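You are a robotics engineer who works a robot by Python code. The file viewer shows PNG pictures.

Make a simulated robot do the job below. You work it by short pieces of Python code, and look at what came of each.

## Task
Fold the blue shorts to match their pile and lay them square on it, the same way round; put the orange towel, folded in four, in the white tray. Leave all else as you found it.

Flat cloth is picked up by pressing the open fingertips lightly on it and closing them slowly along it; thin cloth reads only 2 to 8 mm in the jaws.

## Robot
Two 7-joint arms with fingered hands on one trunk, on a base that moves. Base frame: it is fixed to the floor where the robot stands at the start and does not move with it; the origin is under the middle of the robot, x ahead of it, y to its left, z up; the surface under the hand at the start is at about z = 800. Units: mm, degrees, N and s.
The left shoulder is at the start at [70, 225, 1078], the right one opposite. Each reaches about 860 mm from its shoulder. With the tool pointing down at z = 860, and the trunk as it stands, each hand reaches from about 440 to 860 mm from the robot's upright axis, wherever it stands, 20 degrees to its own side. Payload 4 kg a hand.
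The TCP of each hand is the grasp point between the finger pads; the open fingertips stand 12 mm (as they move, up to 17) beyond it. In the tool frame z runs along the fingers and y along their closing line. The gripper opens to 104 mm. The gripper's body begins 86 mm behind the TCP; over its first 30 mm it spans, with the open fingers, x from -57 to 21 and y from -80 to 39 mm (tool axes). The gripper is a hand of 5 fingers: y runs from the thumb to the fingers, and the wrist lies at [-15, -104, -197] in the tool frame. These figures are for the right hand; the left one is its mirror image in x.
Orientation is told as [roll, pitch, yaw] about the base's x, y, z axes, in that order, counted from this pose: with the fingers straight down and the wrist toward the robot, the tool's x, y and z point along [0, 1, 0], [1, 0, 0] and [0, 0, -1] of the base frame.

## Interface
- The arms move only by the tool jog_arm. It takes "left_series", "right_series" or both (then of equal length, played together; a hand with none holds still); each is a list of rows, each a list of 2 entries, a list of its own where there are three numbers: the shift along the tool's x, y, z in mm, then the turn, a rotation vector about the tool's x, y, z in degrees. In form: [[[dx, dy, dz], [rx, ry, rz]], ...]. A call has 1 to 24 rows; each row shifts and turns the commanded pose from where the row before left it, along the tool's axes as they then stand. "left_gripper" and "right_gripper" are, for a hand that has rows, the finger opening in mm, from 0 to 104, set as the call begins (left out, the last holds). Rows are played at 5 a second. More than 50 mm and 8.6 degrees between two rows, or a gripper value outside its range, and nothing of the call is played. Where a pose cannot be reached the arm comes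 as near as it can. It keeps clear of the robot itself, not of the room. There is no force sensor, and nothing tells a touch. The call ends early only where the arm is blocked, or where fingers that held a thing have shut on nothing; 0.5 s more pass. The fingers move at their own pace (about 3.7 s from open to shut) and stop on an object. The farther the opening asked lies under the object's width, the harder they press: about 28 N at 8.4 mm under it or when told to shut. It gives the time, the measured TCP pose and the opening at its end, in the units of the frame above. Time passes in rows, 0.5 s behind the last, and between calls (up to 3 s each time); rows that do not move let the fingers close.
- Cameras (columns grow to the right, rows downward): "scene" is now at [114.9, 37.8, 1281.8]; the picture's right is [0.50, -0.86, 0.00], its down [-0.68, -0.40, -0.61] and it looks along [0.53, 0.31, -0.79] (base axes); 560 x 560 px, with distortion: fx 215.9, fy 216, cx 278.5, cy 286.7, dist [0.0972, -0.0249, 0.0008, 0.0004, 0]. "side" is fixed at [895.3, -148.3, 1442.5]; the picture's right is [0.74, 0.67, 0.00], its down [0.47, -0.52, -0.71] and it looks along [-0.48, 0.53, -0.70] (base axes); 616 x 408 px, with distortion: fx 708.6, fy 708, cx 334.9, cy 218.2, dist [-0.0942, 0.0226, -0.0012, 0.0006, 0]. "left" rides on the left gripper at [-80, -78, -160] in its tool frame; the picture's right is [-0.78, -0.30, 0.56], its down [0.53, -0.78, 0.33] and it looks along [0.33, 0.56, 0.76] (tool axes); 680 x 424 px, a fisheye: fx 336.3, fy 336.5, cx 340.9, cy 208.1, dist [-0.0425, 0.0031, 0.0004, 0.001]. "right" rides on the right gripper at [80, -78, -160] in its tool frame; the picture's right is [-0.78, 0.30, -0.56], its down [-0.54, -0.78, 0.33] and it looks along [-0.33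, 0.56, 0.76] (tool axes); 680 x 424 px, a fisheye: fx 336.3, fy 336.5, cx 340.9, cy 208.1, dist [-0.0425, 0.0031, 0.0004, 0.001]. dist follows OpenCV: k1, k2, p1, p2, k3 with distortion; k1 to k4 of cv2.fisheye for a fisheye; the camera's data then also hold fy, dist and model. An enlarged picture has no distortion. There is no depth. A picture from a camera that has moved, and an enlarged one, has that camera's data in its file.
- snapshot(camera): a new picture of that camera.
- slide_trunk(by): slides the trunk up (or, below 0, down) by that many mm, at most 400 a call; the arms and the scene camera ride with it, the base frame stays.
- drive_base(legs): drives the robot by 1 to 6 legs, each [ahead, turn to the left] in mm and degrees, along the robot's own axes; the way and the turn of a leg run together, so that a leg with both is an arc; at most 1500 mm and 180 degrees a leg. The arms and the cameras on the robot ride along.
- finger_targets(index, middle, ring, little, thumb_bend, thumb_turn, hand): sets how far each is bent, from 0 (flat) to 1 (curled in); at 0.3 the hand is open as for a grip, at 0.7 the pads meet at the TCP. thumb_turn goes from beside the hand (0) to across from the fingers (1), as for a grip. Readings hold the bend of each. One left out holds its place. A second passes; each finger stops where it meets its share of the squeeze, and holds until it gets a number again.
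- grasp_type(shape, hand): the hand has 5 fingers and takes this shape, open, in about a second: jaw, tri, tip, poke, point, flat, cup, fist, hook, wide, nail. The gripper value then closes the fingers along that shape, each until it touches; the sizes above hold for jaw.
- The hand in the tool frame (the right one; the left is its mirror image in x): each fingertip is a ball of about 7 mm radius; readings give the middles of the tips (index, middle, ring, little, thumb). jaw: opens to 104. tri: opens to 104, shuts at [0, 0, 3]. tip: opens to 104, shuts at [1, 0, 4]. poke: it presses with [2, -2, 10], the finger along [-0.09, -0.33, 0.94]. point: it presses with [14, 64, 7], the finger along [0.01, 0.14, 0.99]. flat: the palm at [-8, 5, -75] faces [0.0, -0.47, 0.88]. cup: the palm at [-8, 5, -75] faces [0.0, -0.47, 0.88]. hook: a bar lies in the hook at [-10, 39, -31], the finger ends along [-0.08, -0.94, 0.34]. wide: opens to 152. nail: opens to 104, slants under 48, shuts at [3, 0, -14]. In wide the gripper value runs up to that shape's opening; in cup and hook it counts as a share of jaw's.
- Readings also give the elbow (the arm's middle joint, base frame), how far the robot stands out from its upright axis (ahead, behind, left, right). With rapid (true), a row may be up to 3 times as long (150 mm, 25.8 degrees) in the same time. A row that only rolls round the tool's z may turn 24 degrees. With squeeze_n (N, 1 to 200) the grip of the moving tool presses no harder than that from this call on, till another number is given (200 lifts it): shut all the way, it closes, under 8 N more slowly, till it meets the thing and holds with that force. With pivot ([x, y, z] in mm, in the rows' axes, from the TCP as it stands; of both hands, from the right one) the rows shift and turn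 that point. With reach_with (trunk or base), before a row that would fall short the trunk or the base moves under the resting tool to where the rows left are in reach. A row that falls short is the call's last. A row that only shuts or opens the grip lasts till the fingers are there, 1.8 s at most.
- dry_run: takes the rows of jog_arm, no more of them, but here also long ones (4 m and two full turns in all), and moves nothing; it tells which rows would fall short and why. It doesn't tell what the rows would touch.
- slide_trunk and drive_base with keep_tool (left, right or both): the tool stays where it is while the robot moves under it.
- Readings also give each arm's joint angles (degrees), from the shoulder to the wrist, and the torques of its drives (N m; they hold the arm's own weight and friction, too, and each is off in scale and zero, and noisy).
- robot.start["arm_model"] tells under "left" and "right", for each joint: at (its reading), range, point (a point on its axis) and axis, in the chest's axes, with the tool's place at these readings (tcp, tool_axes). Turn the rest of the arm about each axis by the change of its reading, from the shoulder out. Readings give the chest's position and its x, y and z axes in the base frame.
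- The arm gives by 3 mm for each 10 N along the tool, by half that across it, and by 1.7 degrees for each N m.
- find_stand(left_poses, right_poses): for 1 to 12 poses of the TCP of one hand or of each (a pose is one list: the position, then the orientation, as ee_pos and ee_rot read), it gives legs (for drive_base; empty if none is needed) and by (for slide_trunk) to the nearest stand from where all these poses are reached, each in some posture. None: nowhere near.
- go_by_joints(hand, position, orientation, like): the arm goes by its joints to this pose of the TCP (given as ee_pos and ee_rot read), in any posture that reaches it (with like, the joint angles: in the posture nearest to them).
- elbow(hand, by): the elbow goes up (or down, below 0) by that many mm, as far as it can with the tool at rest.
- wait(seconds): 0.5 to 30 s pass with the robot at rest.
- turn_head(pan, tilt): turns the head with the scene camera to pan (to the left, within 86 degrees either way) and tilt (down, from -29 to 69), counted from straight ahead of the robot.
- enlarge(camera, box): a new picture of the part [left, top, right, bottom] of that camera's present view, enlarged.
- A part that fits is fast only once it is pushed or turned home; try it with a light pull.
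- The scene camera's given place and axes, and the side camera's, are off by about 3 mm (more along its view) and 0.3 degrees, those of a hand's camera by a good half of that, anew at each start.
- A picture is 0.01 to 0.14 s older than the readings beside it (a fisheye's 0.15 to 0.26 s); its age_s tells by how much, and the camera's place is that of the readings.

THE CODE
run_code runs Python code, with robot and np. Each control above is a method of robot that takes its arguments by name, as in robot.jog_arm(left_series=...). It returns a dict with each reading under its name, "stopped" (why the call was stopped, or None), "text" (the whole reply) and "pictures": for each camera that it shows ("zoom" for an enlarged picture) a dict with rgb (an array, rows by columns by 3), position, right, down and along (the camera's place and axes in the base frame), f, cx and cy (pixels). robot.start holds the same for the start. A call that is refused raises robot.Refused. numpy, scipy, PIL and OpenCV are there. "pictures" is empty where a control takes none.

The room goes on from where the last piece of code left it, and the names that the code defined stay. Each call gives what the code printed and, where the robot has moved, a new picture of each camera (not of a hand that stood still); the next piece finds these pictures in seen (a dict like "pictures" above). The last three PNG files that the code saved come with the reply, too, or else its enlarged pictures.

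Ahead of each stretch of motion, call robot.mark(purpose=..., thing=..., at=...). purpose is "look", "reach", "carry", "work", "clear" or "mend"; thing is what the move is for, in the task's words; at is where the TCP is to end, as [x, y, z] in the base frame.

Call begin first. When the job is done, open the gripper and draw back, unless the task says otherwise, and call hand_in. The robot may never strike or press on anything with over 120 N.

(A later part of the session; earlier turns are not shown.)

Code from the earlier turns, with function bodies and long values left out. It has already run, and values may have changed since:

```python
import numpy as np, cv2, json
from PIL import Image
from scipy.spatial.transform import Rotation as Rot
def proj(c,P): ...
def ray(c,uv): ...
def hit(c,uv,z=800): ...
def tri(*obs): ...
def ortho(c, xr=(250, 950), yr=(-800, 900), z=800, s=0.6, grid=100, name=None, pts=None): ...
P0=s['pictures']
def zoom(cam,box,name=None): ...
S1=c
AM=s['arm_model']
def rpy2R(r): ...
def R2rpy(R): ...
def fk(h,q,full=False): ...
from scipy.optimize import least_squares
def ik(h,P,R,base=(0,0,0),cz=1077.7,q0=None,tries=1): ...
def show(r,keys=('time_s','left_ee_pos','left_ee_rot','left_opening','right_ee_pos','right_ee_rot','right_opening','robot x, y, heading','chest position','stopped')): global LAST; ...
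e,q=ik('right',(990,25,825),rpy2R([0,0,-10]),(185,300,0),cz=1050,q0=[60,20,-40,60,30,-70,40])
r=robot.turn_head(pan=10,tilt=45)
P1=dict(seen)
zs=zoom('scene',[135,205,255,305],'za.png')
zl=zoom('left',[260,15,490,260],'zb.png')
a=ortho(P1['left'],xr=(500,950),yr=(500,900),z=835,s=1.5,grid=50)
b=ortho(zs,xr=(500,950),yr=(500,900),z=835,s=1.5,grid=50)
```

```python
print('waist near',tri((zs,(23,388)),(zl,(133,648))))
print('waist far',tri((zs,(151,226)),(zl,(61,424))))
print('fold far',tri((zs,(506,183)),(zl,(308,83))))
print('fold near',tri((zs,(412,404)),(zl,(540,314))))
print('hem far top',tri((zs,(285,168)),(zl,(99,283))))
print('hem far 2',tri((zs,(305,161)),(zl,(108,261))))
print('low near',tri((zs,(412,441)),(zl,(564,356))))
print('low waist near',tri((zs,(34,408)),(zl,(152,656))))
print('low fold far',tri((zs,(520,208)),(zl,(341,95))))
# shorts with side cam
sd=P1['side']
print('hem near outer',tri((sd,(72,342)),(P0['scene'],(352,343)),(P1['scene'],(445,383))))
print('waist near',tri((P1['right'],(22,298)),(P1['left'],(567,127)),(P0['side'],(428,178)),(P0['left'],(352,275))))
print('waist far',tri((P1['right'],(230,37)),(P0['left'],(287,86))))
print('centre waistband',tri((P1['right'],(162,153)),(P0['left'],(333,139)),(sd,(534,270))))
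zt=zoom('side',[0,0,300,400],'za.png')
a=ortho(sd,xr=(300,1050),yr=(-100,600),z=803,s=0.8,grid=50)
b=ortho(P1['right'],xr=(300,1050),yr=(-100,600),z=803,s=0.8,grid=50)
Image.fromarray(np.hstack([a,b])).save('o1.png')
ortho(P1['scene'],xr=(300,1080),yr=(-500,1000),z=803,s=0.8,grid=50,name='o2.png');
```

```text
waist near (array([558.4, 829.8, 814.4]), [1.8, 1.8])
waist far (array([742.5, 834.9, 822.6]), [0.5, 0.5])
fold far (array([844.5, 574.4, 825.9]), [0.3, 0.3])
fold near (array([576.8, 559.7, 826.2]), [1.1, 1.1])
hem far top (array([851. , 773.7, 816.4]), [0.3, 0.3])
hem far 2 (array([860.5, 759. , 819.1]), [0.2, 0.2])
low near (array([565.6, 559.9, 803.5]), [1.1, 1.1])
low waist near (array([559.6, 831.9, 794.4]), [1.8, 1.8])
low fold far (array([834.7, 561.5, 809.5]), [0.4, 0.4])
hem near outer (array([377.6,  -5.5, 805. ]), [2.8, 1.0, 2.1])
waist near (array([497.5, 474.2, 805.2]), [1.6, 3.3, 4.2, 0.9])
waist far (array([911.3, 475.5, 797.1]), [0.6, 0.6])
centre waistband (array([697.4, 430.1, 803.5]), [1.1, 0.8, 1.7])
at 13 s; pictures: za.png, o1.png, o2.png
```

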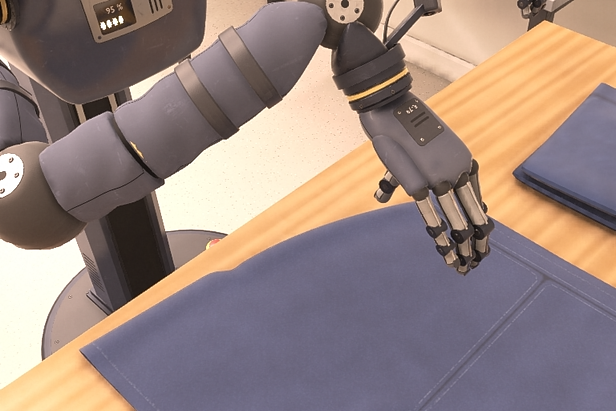

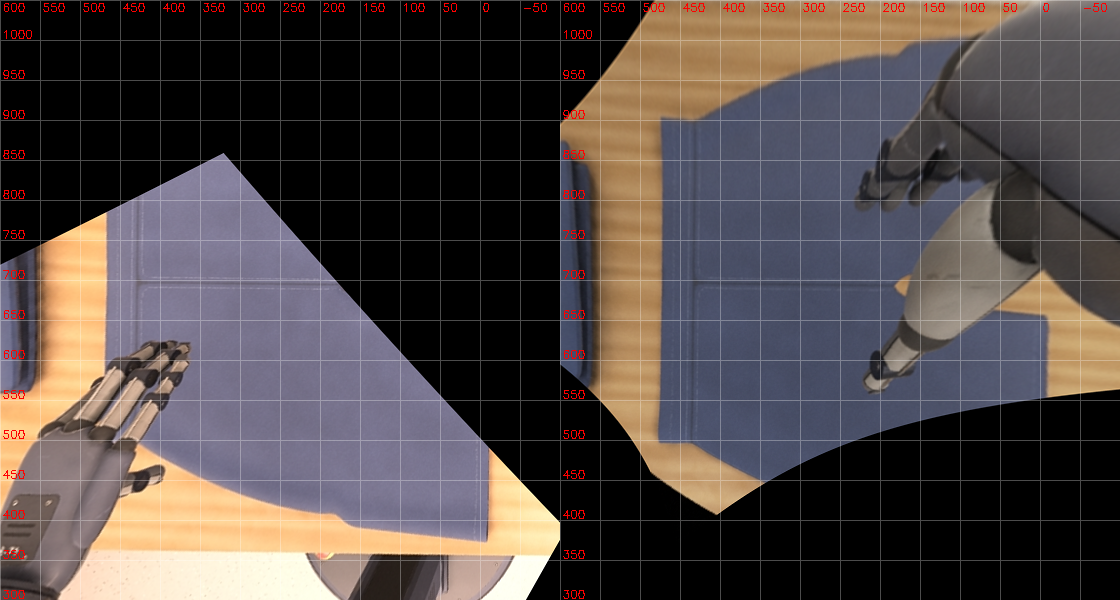

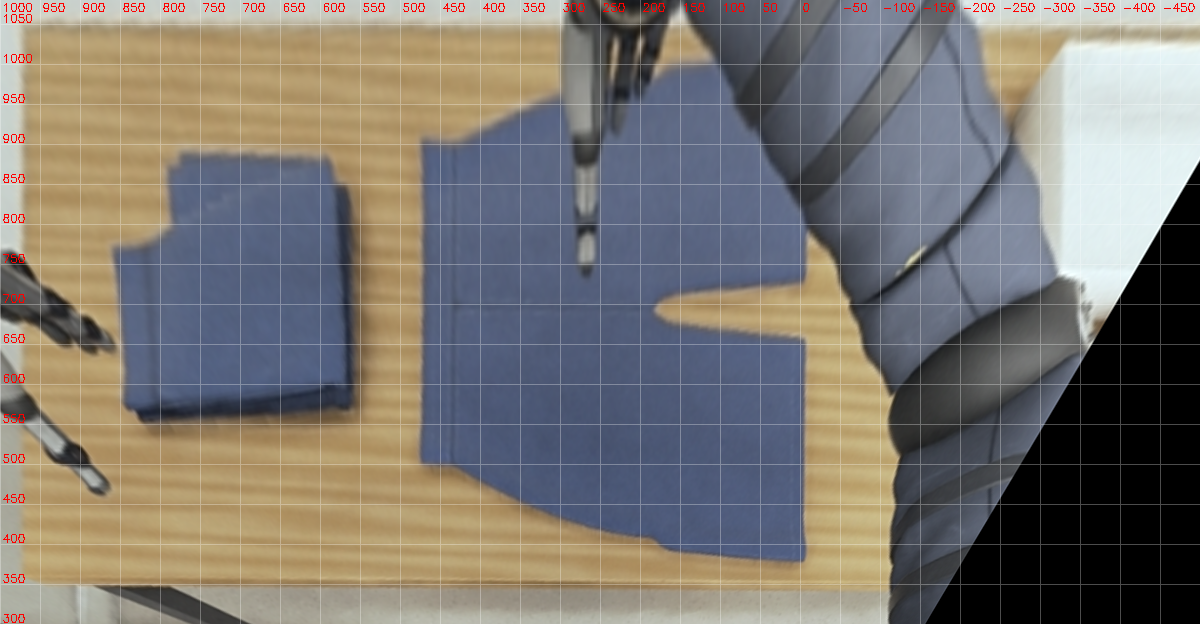

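```python
for uv in [(75,99),(130,78),(180,50),(90,210),(112,290),(143,187),(161,262),(72,222),(85,275)]:
    d=ray(sd,uv);p=sd['position']
    print(uv,[ (p+d*(x-p[0])/d[0]-np.array([-7.3,297,0])).round().tolist() for x in (-7.3+60,-7.3+90,-7.3+120)])
def pose(h,r=None):
    r=r or LAST
    return np.array(r[h+'_ee_pos'],float),rpy2R(r[h+'_ee_rot'])
CMD={}
def sync(r=None):
    for h in ('left','right'): CMD[h]=pose(h,r)
from scipy.spatial.transform import Slerp
def to_rows(start,poses):
    p,R=start;rows=[]
    for P,Q in poses:
        rows.append([(R.T@(P-p)).tolist(),np.degrees(Rot.from_matrix(R.T@Q).as_rotvec()).tolist()]);p,R=P,Q
    return rows
def path(start,wps,n=None,step=35,ang=7,ease=True,smooth=True):
    """wps: list of (pos, rpy or None). smooth polyline, n rows"""
    Ps=[start[0]];Rs=[start[1]]
    for P,r in wps:
        Ps.append(np.array(P,float));Rs.append(Rs[-1] if r is None else (r if np.shape(r)==(3,3) else rpy2R(r)))
    L=[max(np.linalg.norm(Ps[i+1]-Ps[i])/step,np.degrees(Rot.from_matrix(Rs[i].T@Rs[i+1]).magnitude())/ang,1e-3) for i in range(len(Ps)-1)]
    T=np.r_[0,np.cumsum(L)]
    if n is None: n=int(np.ceil(T[-1]*(1.15 if ease else 1)))+ (1 if ease else 0)
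    u=np.arange(1,n+1)/n
    if ease and n>3: u=u-0.45*np.sin(2*np.pi*u)/(2*np.pi)*0.6
    t=np.clip(u*T[-1],0,T[-1])
    from scipy.interpolate import PchipInterpolator as Pc
    PP=Pc(T,np.array(Ps))(t) if smooth and len(Ps)>2 else np.array([np.interp(t,T,np.array(Ps)[:,k]) for k in range(3)]).T
    RR=Slerp(T,Rot.from_matrix(np.array(Rs)))(t).as_matrix()
    return list(zip(PP,RR))
def nrows(start,wps,**k): return len(path(start,wps,**k))
def play(L=None,R=None,lg=None,rg=None,dry=False,quiet=False,**kw):
    n=len(L or R); r=None
    for i in range(0,n,24):
        a={}
        if L: a['left_series']=to_rows(CMD['left'] if i==0 else L[i-1],L[i:i+24])
        if R: a['right_series']=to_rows(CMD['right'] if i==0 else R[i-1],R[i:i+24])
        if dry:
            print(robot.dry_run(**a)['text']); return
        if lg is not None and L: a['left_gripper']=lg
        if rg is not None and R: a['right_gripper']=rg
        r=robot.jog_arm(**a,**kw)
        if r['stopped']:
            show(r); print(r['text']); sync(r); return r
    if L: CMD['left']=L[-1]
    if R: CMD['right']=R[-1]
    global LAST; LAST=r
    if not quiet: show(r)
    for h,S in (('left',L),('right',R)):
        if S:
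            e=pose(h,r)[0]-CMD[h][0]
            if not quiet or np.linalg.norm(e)>4: print(h,'err',e.round(1))
    return r
def move(l=None,r=None,lg=None,rg=None,n=None,step=35,ang=7,ease=True,smooth=True,dry=False,**kw):
    k=dict(step=step,ang=ang,ease=ease,smooth=smooth)
    if n is None: n=max([nrows(CMD[h],w,**k) for h,w in (('left',l),('right',r)) if w])
    L=path(CMD['left'],l,n=n,**k) if l else None
    R=path(CMD['right'],r,n=n,**k) if r else None
    return play(L,R,lg,rg,dry=dry,**kw)
sync()
move(l=[((500,520,900),(0,0,0)),((530,452,835),(0,0,0))],r=[((470,80,900),(0,0,0)),((412,22,835),(0,0,0))],dry=True)
```

```text
(75, 99) [[60.0, -75.0, 858.0], [90.0, -88.0, 879.0], [120.0, -102.0, 900.0]]
(130, 78) [[60.0, 20.0, 847.0], [90.0, 3.0, 868.0], [120.0, -13.0, 889.0]]
(180, 50) [[60.0, 118.0, 851.0], [90.0, 98.0, 872.0], [120.0, 78.0, 893.0]]
(90, 210) [[60.0, -106.0, 657.0], [90.0, -118.0, 685.0], [120.0, -130.0, 713.0]]
(112, 290) [[60.0, -115.0, 463.0], [90.0, -126.0, 498.0], [120.0, -138.0, 533.0]]
(143, 187) [[60.0, -3.0, 638.0], [90.0, -19.0, 667.0], [120.0, -35.0, 696.0]]
(161, 262) [[60.0, -6.0, 449.0], [90.0, -21.0, 484.0], [120.0, -37.0, 520.0]]
(72, 222) [[60.0, -141.0, 655.0], [90.0, -152.0, 683.0], [120.0, -162.0, 711.0]]
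(85, 275) [[60.0, -151.0, 535.0], [90.0, -162.0, 568.0], [120.0, -172.0, 600.0]]
every row is in reach
left fingertips at the last pose, as now bent (base frame): [[588.0, 445.0, 832.0], [589.0, 462.0, 831.0], [590.0, 479.0, 835.0], [587.0, 494.0, 854.0], [471.0, 451.0, 833.0]]
right fingertips at the last pose, as now bent (base frame): [[470.0, 28.0, 832.0], [471.0, 11.0, 831.0], [471.0, -6.0, 835.0], [469.0, -21.0, 854.0], [353.0, 22.0, 833.0]]
at 13 s; pictures: scene, side
```

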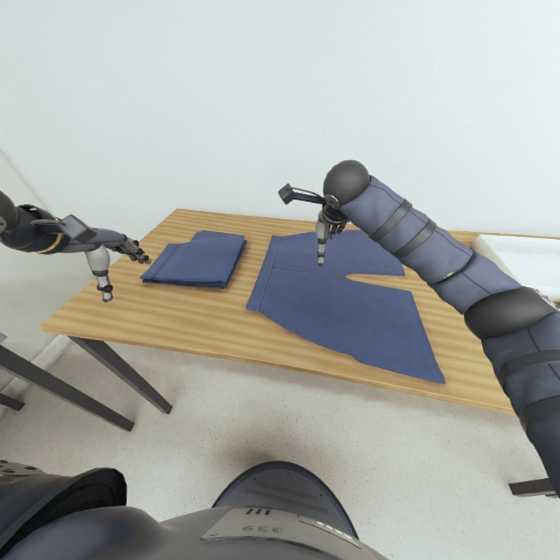

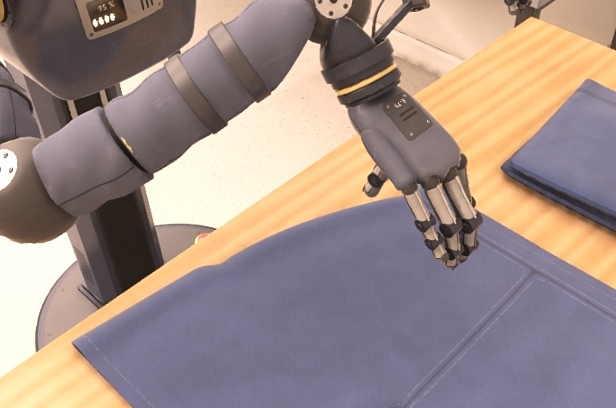

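```python
robot.mark(purpose='reach',thing='blue shorts',at=[413,32,830])
r=move(l=[((500,500,890),(0,0,0)),((533,445,830),(0,0,0))],r=[((455,80,890),(0,0,0)),((413,32,830),(0,0,0))],lg=52,rg=52)
for h in ('left','right'): print(r[h+'_fingertips'],r[h+'_joint angles'],r[h+'_joint torques'])
```

```text
{'time_s': 16.5, 'left_ee_pos': [532.7, 445.0, 830.1], 'left_ee_rot': [0.0, 0.1, -0.1], 'left_opening': 51.4, 'right_ee_pos': [412.5, 32.2, 830.1], 'right_ee_rot': [0.0, 0.0, -0.1], 'right_opening': 51.7, 'robot x, y, heading': [-8.6, 295.6, -0.3], 'chest position': [-7.2, 296.9, 1078.7], 'stopped': None}
left err [-0.3  0.   0.1]
right err [-0.5  0.2  0.1]
[[-6.7, 32.5, 3.8], [11.1, 32.3, 4.1], [26.6, 34.2, 0.4], [42.0, 35.2, -12.1], [-0.1, -34.2, 3.3]] [47.5, 35.4, -47.2, 115.9, 31.5, -95.0, 52.5] [14.32, 2.48, 6.22, 2.93, -0.57, 0.45, 0.02]
[[6.5, 33.8, 4.5], [-10.2, 33.4, 3.8], [-26.4, 34.4, 0.0], [-42.0, 35.0, -12.8], [0.0, -33.8, 2.4]] [40.4, 74.4, -48.9, 140.0, 44.1, -76.5, 63.3] [4.97, 9.91, 6.72, 0.34, -0.44, -0.05, -0.2]
at 17 s; pictures: scene, right, left, side
```

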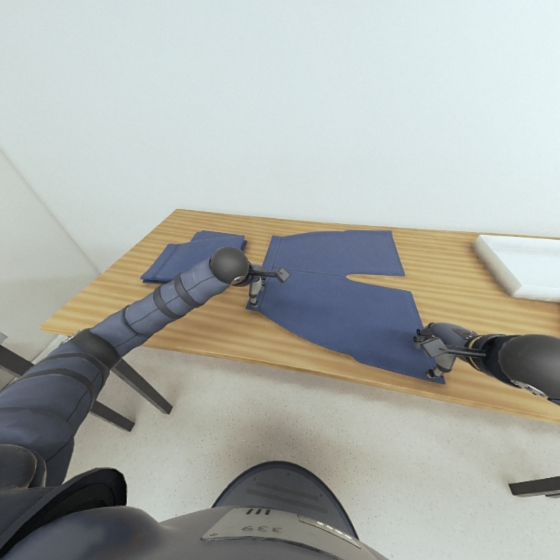

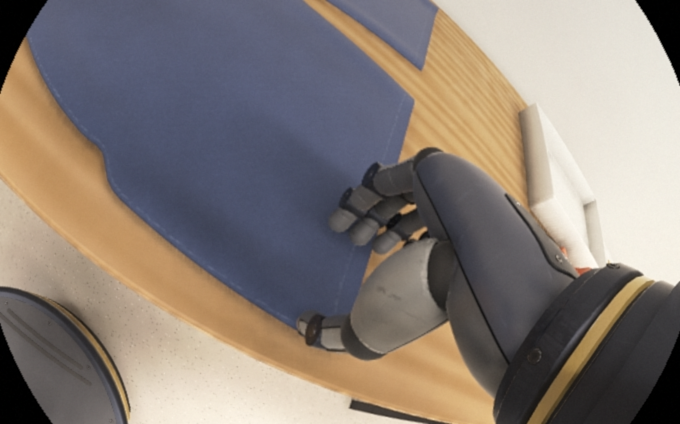

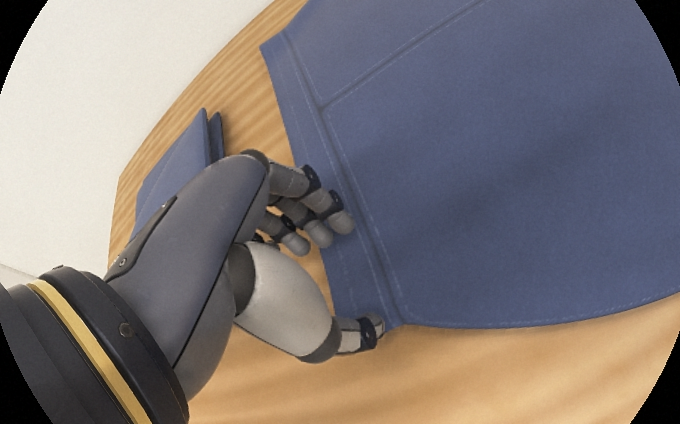

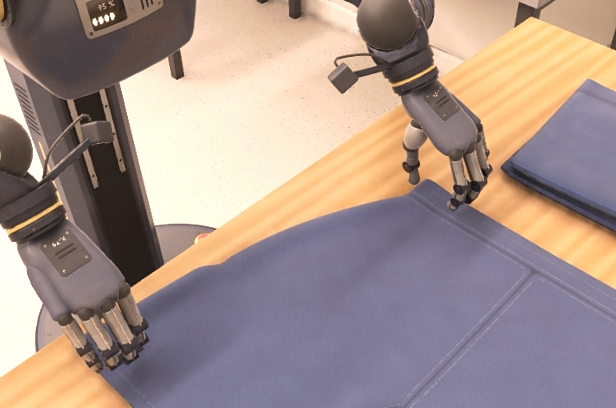

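```python
def tips(h,r=None):
    r=r or LAST;p,R=pose(h,r);return (np.array(r[h+'_fingertips'])@R.T+p).round(1)
def jac(h,q):
    P,R,pts=fk(h,q,True);J=[]
    for i in range(7):
        q2=np.array(q,float);q2[i]+=0.1;P2,R2=fk(h,q2)
        J.append(np.r_[(P2-P)/1000,Rot.from_matrix(R2@R.T).as_rotvec()]/np.radians(0.1))
    return np.array(J).T
def dforce(h,r0,r1):
    dt=np.array(r1[h+'_joint torques'])-np.array(r0[h+'_joint torques'])
    J=jac(h,r1[h+'_joint angles'])
    return (-np.linalg.lstsq(J[:3].T,dt,rcond=None)[0]).round(1)
r0=LAST
r=move(l=[((537,445,810.5),None)],r=[((417,32,810.5),None)],n=5)
for h in ('left','right'): print(tips(h),dforce(h,r0,r),r[h+'_bend'])
```

```text
{'time_s': 17.8, 'left_ee_pos': [536.6, 444.7, 813.5], 'left_ee_rot': [0.0, -0.3, -0.1], 'left_opening': 51.4, 'right_ee_pos': [416.5, 31.9, 813.0], 'right_ee_rot': [0.0, -0.3, -0.1], 'right_opening': 51.8, 'robot x, y, heading': [-8.7, 295.6, -0.3], 'chest position': [-8.6, 296.6, 1079.0], 'stopped': None}
left err [-0.4 -0.3  3. ]
right err [-0.5 -0.1  2.5]
[[567.6 438.3 809.2]
 [568.3 455.3 810.4]
 [570.8 471.2 813.3]
 [571.8 486.6 825.8]
 [502.4 444.7 810. ]] [-1.7  0.3  7.1] [0.51, 0.51, 0.5, 0.5, 0.5, 1.0]
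[[450.3  38.3 808.7]
 [449.9  21.6 809.4]
 [450.9   5.4 813.2]
 [451.4 -10.2 826. ]
 [382.7  32.  810.4]] [1.9 0.2 2. ] [0.5, 0.5, 0.5, 0.5, 0.5, 1.0]
at 18 s; pictures: scene, right, left, side
```

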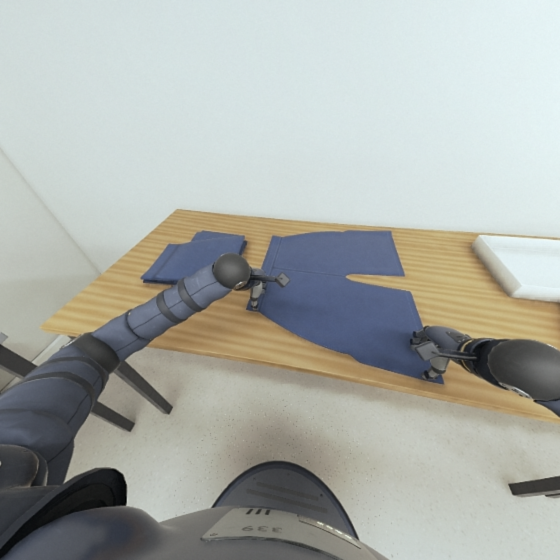

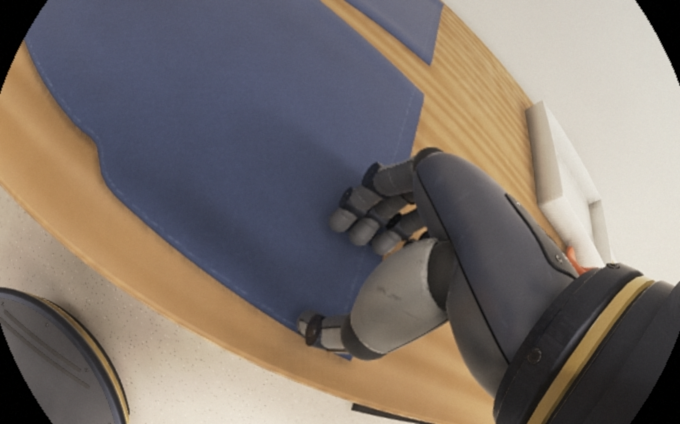

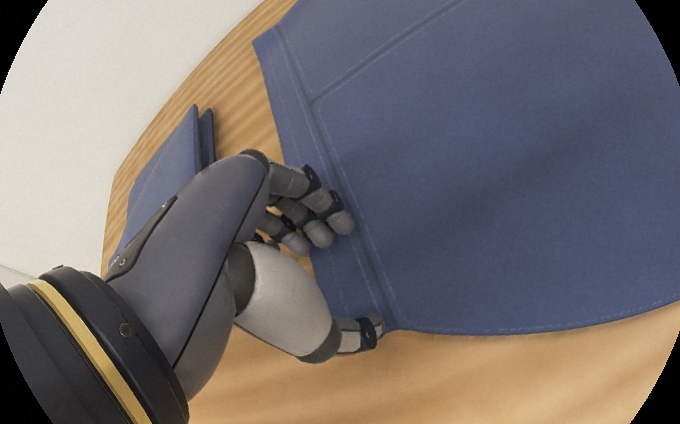

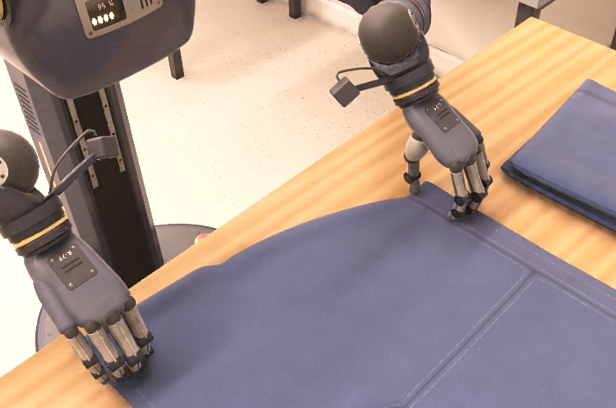

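```python
def slide_close(hs,d=20,n=9,extra=3,dz=0,g=0,**kw):
    S={}
    for h in hs:
        p,R=CMD[h]; y=R[:,1].copy(); y[2]=0; y/=np.linalg.norm(y)
        dd=d[h] if isinstance(d,dict) else d
        S[h]=[(p+y*dd*min(1,(i+1)/n)+np.array([0,0,dz*min(1,(i+1)/n)]),R) for i in range(n+extra)]
    return play(S.get('left'),S.get('right'),g,g,**kw)
r=slide_close(['left','right'],d=18)
print(tips('left'),tips('right'))
robot.mark(purpose='work',thing='blue shorts',at=[450,32,870])
r=move(l=[((563,445,855),None)],r=[((447,32,870),None)],n=5)
a=zoom('left',[280,170,460,380],'za.png');b=zoom('right',[230,170,430,380],'zb.png')
```

```text
{'time_s': 20.7, 'left_ee_pos': [555.1, 444.9, 814.5], 'left_ee_rot': [-0.1, -0.2, -0.1], 'left_opening': 0.0, 'right_ee_pos': [434.7, 32.5, 813.6], 'right_ee_rot': [0.0, -0.3, 0.0], 'right_opening': 0.0, 'robot x, y, heading': [-8.7, 295.6, -0.3], 'chest position': [-8.7, 296.9, 1078.8], 'stopped': None}
left err [ 0.1 -0.1  4. ]
right err [-0.3  0.5  3.1]
[[558.9 438.5 809.2]
 [558.8 453.7 810.1]
 [555.4 472.8 813.5]
 [557.1 487.1 826.7]
 [544.  444.3 811. ]] [[440.8  38.1 810.5]
 [438.3  22.9 809.8]
 [436.    4.  813.4]
 [437.6 -10.6 826.1]
 [425.4  33.3 810.4]]
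{'time_s': 22.1, 'left_ee_pos': [563.2, 444.6, 854.8], 'left_ee_rot': [0.0, 0.1, -0.1], 'left_opening': 0.0, 'right_ee_pos': [447.0, 32.1, 869.4], 'right_ee_rot': [0.0, 0.0, -0.1], 'right_opening': 0.0, 'robot x, y, heading': [-8.6, 295.6, -0.3], 'chest position': [-7.1, 296.6, 1078.7], 'stopped': None}
left err [ 0.2 -0.4 -0.2]
right err [ 0.   0.1 -0.6]
at 22 s; pictures: scene, right, left, side, za.png, zb.png
```

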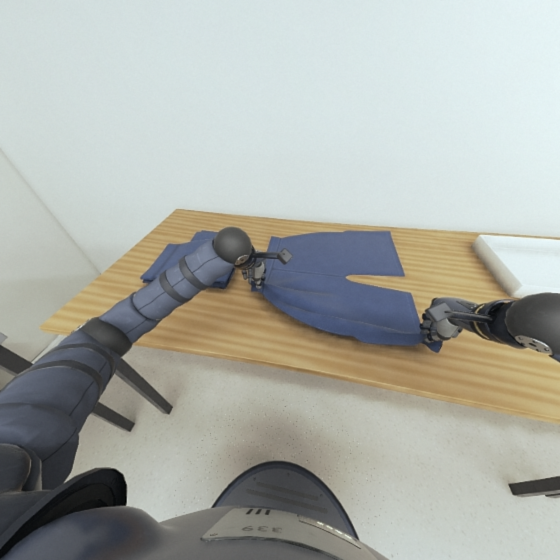

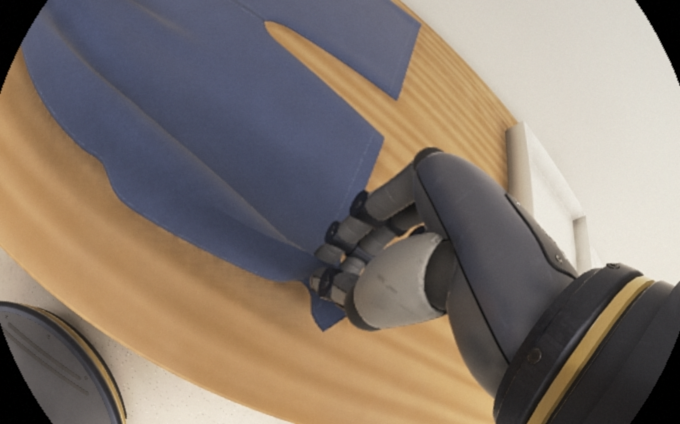

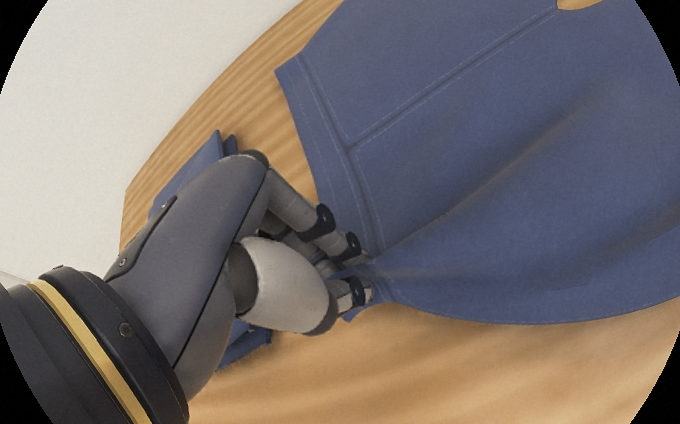

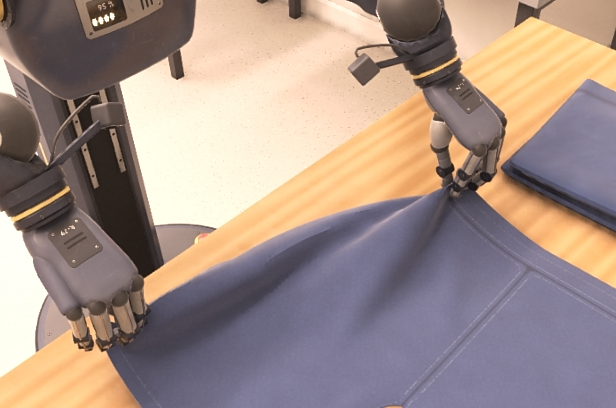

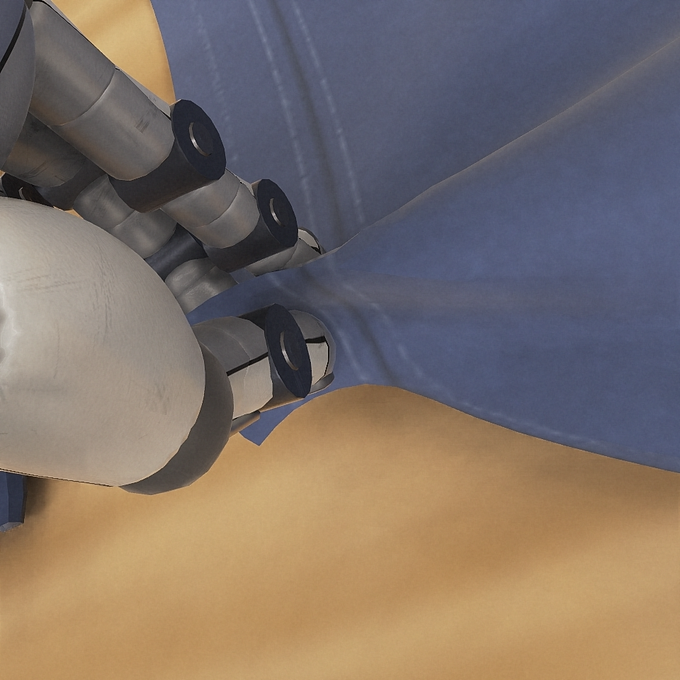

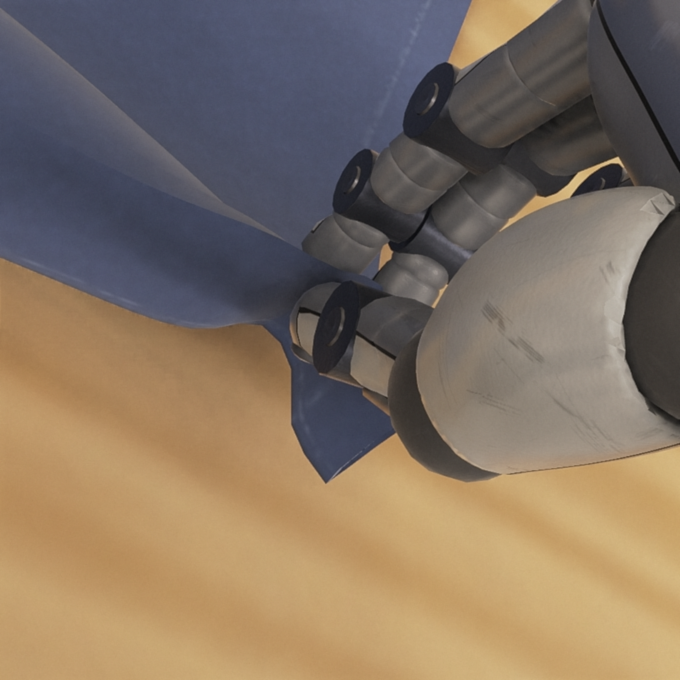

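```python
robot.mark(purpose='work',thing='blue shorts',at=[770,38,1020])
r=move(l=[((595,441,905),None)],r=[((500,35,965),None),((570,38,1020),None)],step=25)
r=robot.drive_base(legs=[[200,0]]); show(r); sync(r); print(r['stands out'])
```

```text
{'time_s': 25.3, 'left_ee_pos': [594.8, 440.7, 905.3], 'left_ee_rot': [0.0, 0.0, -0.1], 'left_opening': 0.0, 'right_ee_pos': [570.2, 37.8, 1019.4], 'right_ee_rot': [-0.1, 0.1, -0.1], 'right_opening': 0.0, 'robot x, y, heading': [-8.7, 295.6, -0.3], 'chest position': [-7.3, 296.5, 1076.9], 'stopped': None}
left err [-0.2 -0.3  0.3]
right err [ 0.2 -0.2 -0.6]
{'time_s': 27.2, 'left_ee_pos': [795.6, 439.3, 904.8], 'left_ee_rot': [0.0, 0.1, -0.2], 'left_opening': 0.0, 'right_ee_pos': [770.1, 36.6, 1018.6], 'right_ee_rot': [0.0, 0.1, -0.2], 'right_opening': 0.0, 'robot x, y, heading': [190.0, 295.5, -0.3], 'chest position': [193.1, 295.9, 1076.8], 'stopped': None}
[650.0, 270.0, 450.0, 540.0]
at 27 s; pictures: scene, right, left, side
```

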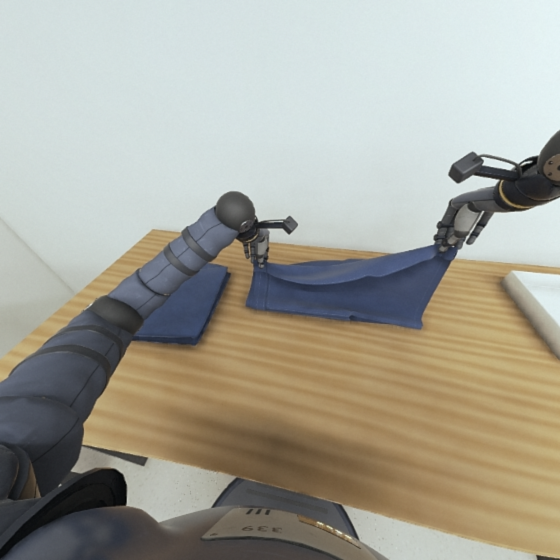

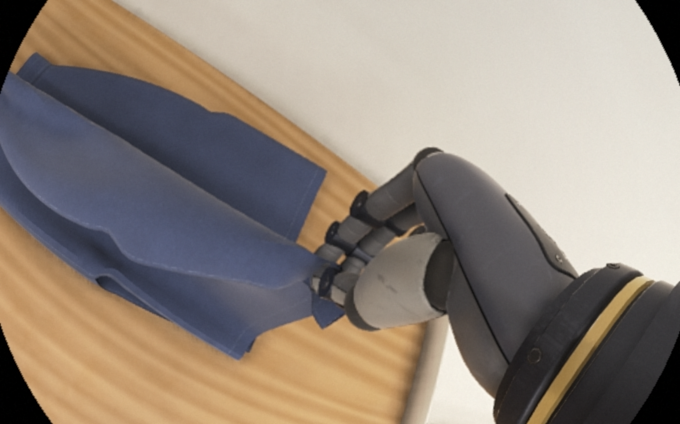

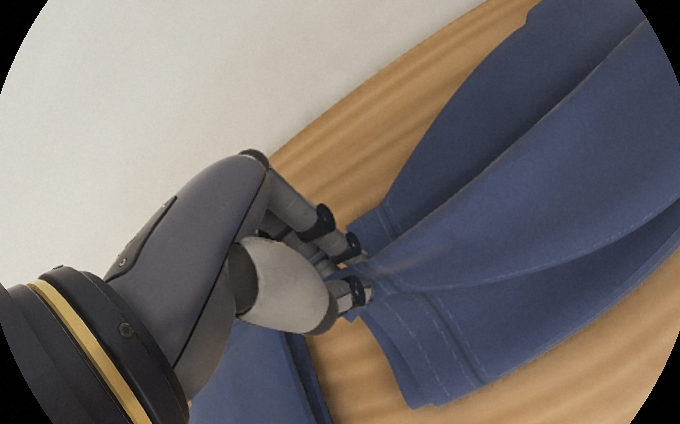

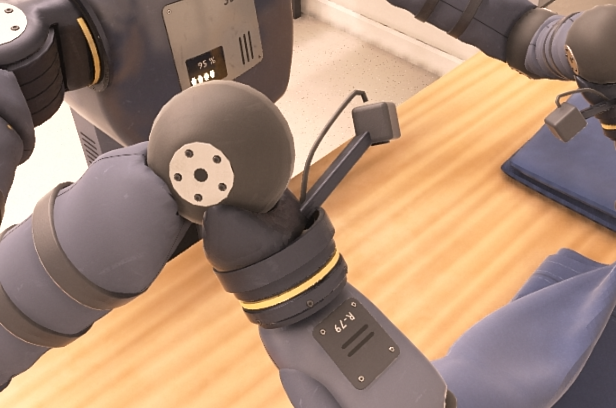

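```python
robot.mark(purpose='work',thing='blue shorts',at=[955,38,850])
L=[((850,441,848),(0,12,0))];Rr=[((880,38,965),(0,0,0)),((957,38,850),(0,3,0))]
move(l=L,r=Rr,step=22,dry=True)
```

```text
every row is in reach
left fingertips at the last pose, as now bent (base frame): [[853.0, 434.0, 843.0], [852.0, 453.0, 844.0], [849.0, 469.0, 848.0], [854.0, 483.0, 860.0], [837.0, 440.0, 847.0]]
right fingertips at the last pose, as now bent (base frame): [[963.0, 44.0, 847.0], [958.0, 28.0, 847.0], [956.0, 11.0, 851.0], [959.0, -5.0, 863.0], [948.0, 40.0, 848.0]]
at 27 s; pictures: scene, side
```

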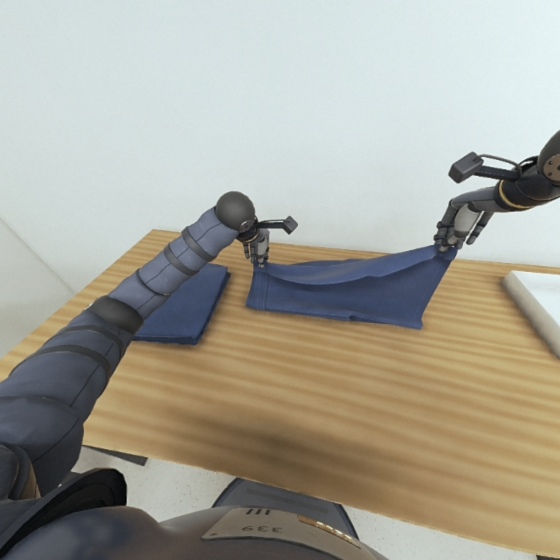

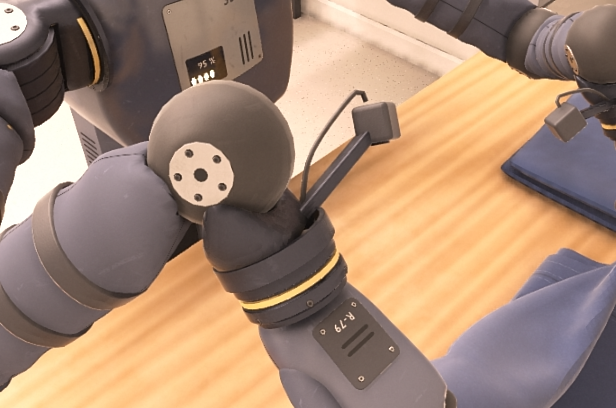

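```python
def base(r=None):
    r=r or LAST; c=r['chest position']; return (c[0],c[1],r['robot x, y, heading'][2]),c[2]
def can(h,P,rpy,tries=1):
    b,cz=base(); e,q=ik(h,P,rpy2R(rpy),b,cz,q0=LAST[h+'_joint angles'],tries=tries); return round(float(e),1),q.round().tolist()
for p in (10,20,30,40): print(p,can('left',(852,441,840),(0,p,0)),can('right',(960,38,840),(0,p/3,0)))
r=move(l=[((848,441,850),(0,25,0))],r=[((880,38,965),(0,2,0)),((955,38,852),(0,5,0))],step=22,ang=3)
a=ortho(robot.snapshot(camera='scene')['pictures']['scene'],xr=(600,1080),yr=(-100,600),z=808,s=1.5,grid=50,name='o1.png')
```

```text
10 (0.0, [63.0, 22.0, -47.0, 78.0, 39.0, -91.0, 36.0]) (0.0, [75.0, 22.0, -55.0, 44.0, 50.0, -66.0, 16.0])
20 (0.0, [67.0, 17.0, -46.0, 65.0, 44.0, -96.0, 31.0]) (0.0, [77.0, 19.0, -55.0, 37.0, 52.0, -68.0, 12.0])
30 (0.0, [73.0, 11.0, -46.0, 49.0, 46.0, -99.0, 24.0]) (0.0, [80.0, 15.0, -54.0, 27.0, 53.0, -69.0, 8.0])
40 (0.0, [83.0, 1.0, -51.0, 19.0, 52.0, -97.0, 13.0]) (2.4, [85.0, 6.0, -37.0, 7.0, 39.0, -67.0, -2.0])
{'time_s': 31.6, 'left_ee_pos': [847.3, 440.6, 851.3], 'left_ee_rot': [0.1, 24.6, -0.1], 'left_opening': 0.0, 'right_ee_pos': [954.3, 38.1, 852.8], 'right_ee_rot': [-0.2, 4.8, 0.0], 'right_opening': 0.0, 'robot x, y, heading': [190.1, 295.5, -0.3], 'chest position': [192.0, 295.8, 1076.9], 'stopped': None}
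left err [-0.7 -0.4  1.3]
right err [-0.7  0.1  0.8]
at 32 s; pictures: scene, right, left, side, o1.png
```

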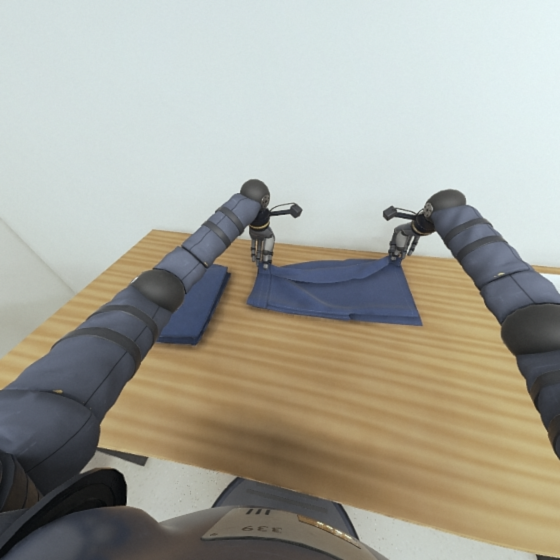

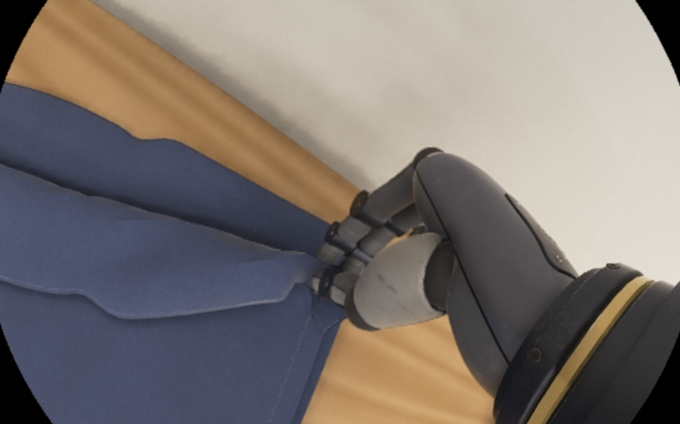

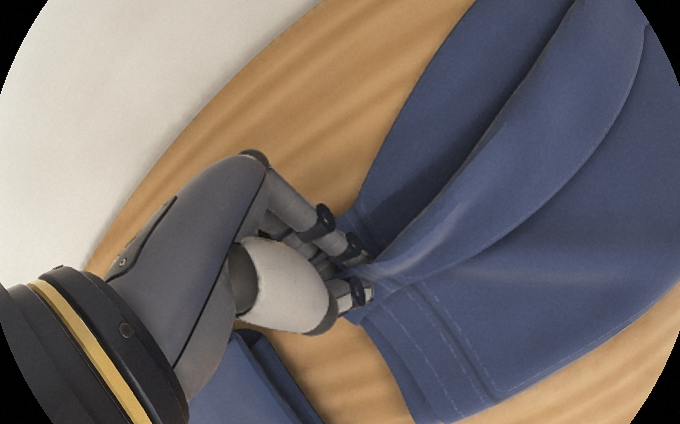

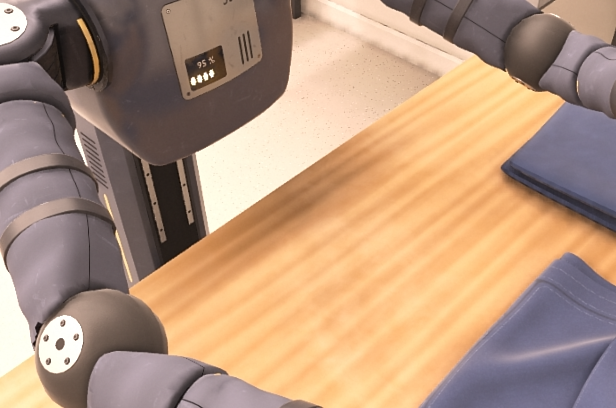

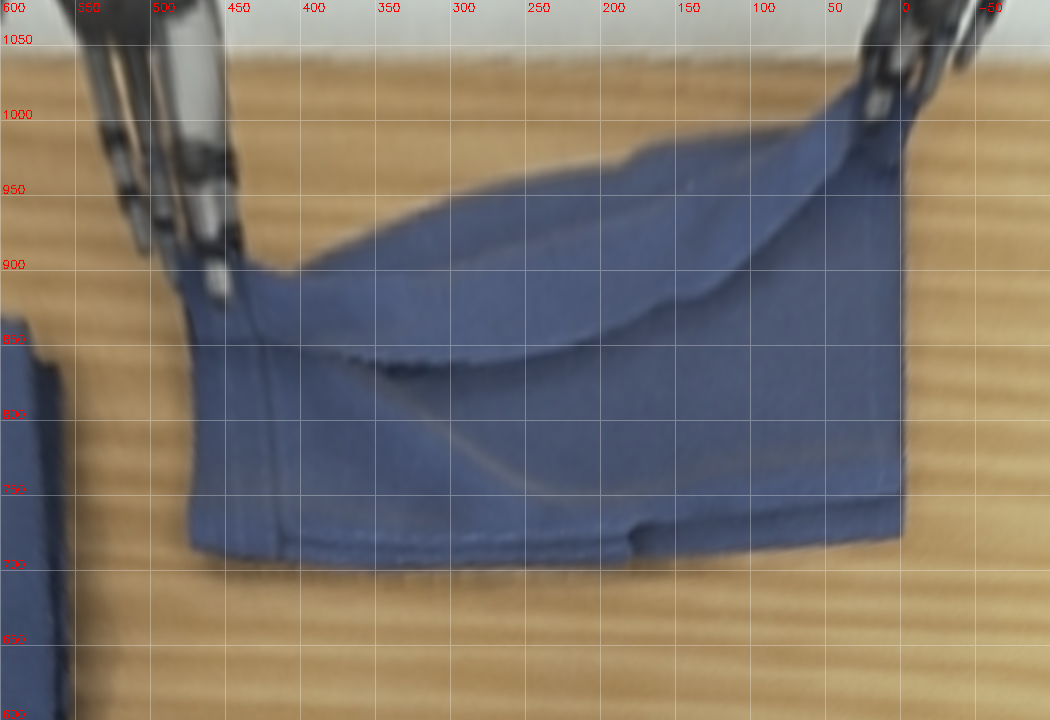

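```python
sd=robot.snapshot(camera='side')['pictures']['side']; lc=robot.snapshot(camera='left')['pictures']['left']; rc=robot.snapshot(camera='right')['pictures']['right']
a=ortho(sd,xr=(650,950),yr=(250,550),z=808,s=2,grid=50);b=ortho(lc,xr=(650,950),yr=(250,550),z=808,s=2,grid=50)
Image.fromarray(np.hstack([a,b])).save('o1.png')
z=zoom('scene',[235,235,435,345],'za.png')
z=zoom('right',[60,180,380,424],'zb.png')
```

```text
at 32 s; pictures: o1.png, za.png, zb.png
```

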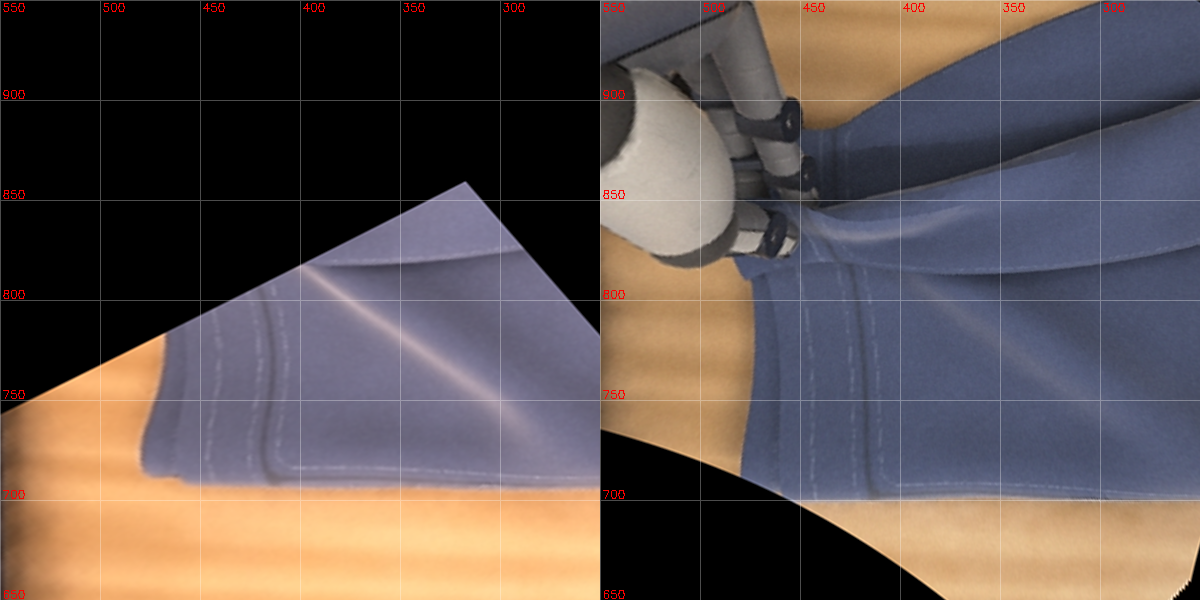

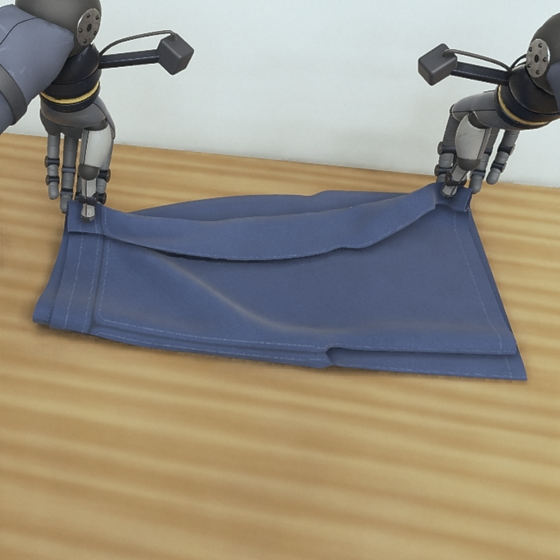

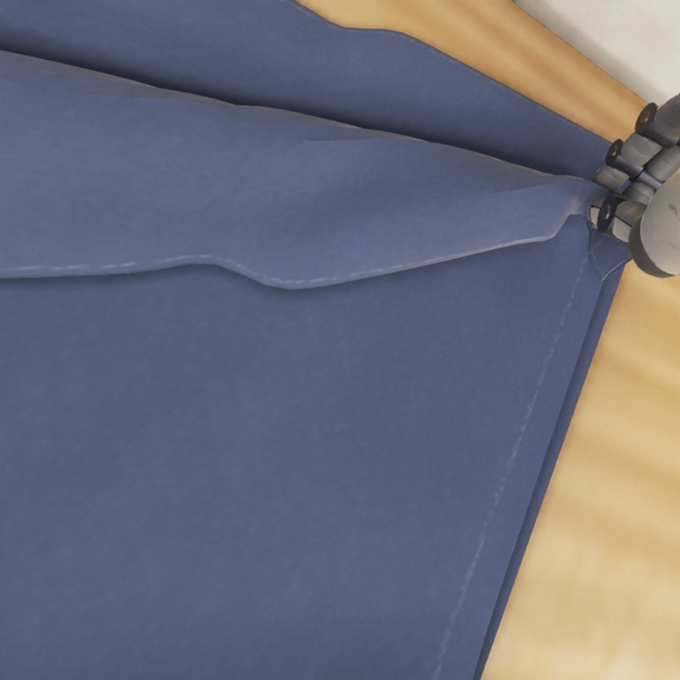

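```python
robot.mark(purpose='mend',thing='blue shorts',at=[928,31,835])
r=move(l=[((800,445,900),(0,25,0))],r=[((870,35,965),(0,5,0)),((740,32,1032),(0,8,0))],step=30,ang=4)
r=move(l=[((842,449,835),(0,32,0))],r=[((775,31,1008),(0,10,0)),((845,31,955),(0,12,0)),((895,31,895),(0,14,0)),((928,31,836),(0,16,0))],step=24,ang=3)
c=robot.snapshot(camera='scene')['pictures']['scene']
z=zoom('scene',[235,235,435,345],'za.png')
a=ortho(z,xr=(650,1050),yr=(-50,550),z=806,s=1.6,grid=50,name='o1.png')
```

```text
{'time_s': 34.6, 'left_ee_pos': [799.3, 445.0, 900.4], 'left_ee_rot': [0.0, 25.0, -0.1], 'left_opening': 0.0, 'right_ee_pos': [738.8, 32.5, 1032.5], 'right_ee_rot': [-0.3, 7.6, -0.2], 'right_opening': 0.0, 'robot x, y, heading': [190.1, 295.5, -0.3], 'chest position': [192.2, 296.0, 1077.2], 'stopped': None}
left err [-0.7  0.   0.4]
right err [-1.2  0.5  0.5]
{'time_s': 38.1, 'left_ee_pos': [841.4, 449.1, 835.0], 'left_ee_rot': [0.0, 31.6, 0.1], 'left_opening': 0.0, 'right_ee_pos': [927.5, 31.1, 836.8], 'right_ee_rot': [-0.2, 16.1, 0.1], 'right_opening': 0.0, 'robot x, y, heading': [190.1, 295.5, -0.3], 'chest position': [192.3, 296.1, 1077.2], 'stopped': None}
left err [-0.6  0.1  0. ]
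right err [-0.5  0.1  0.8]
at 38 s; pictures: scene, right, left, side, za.png, o1.png
```

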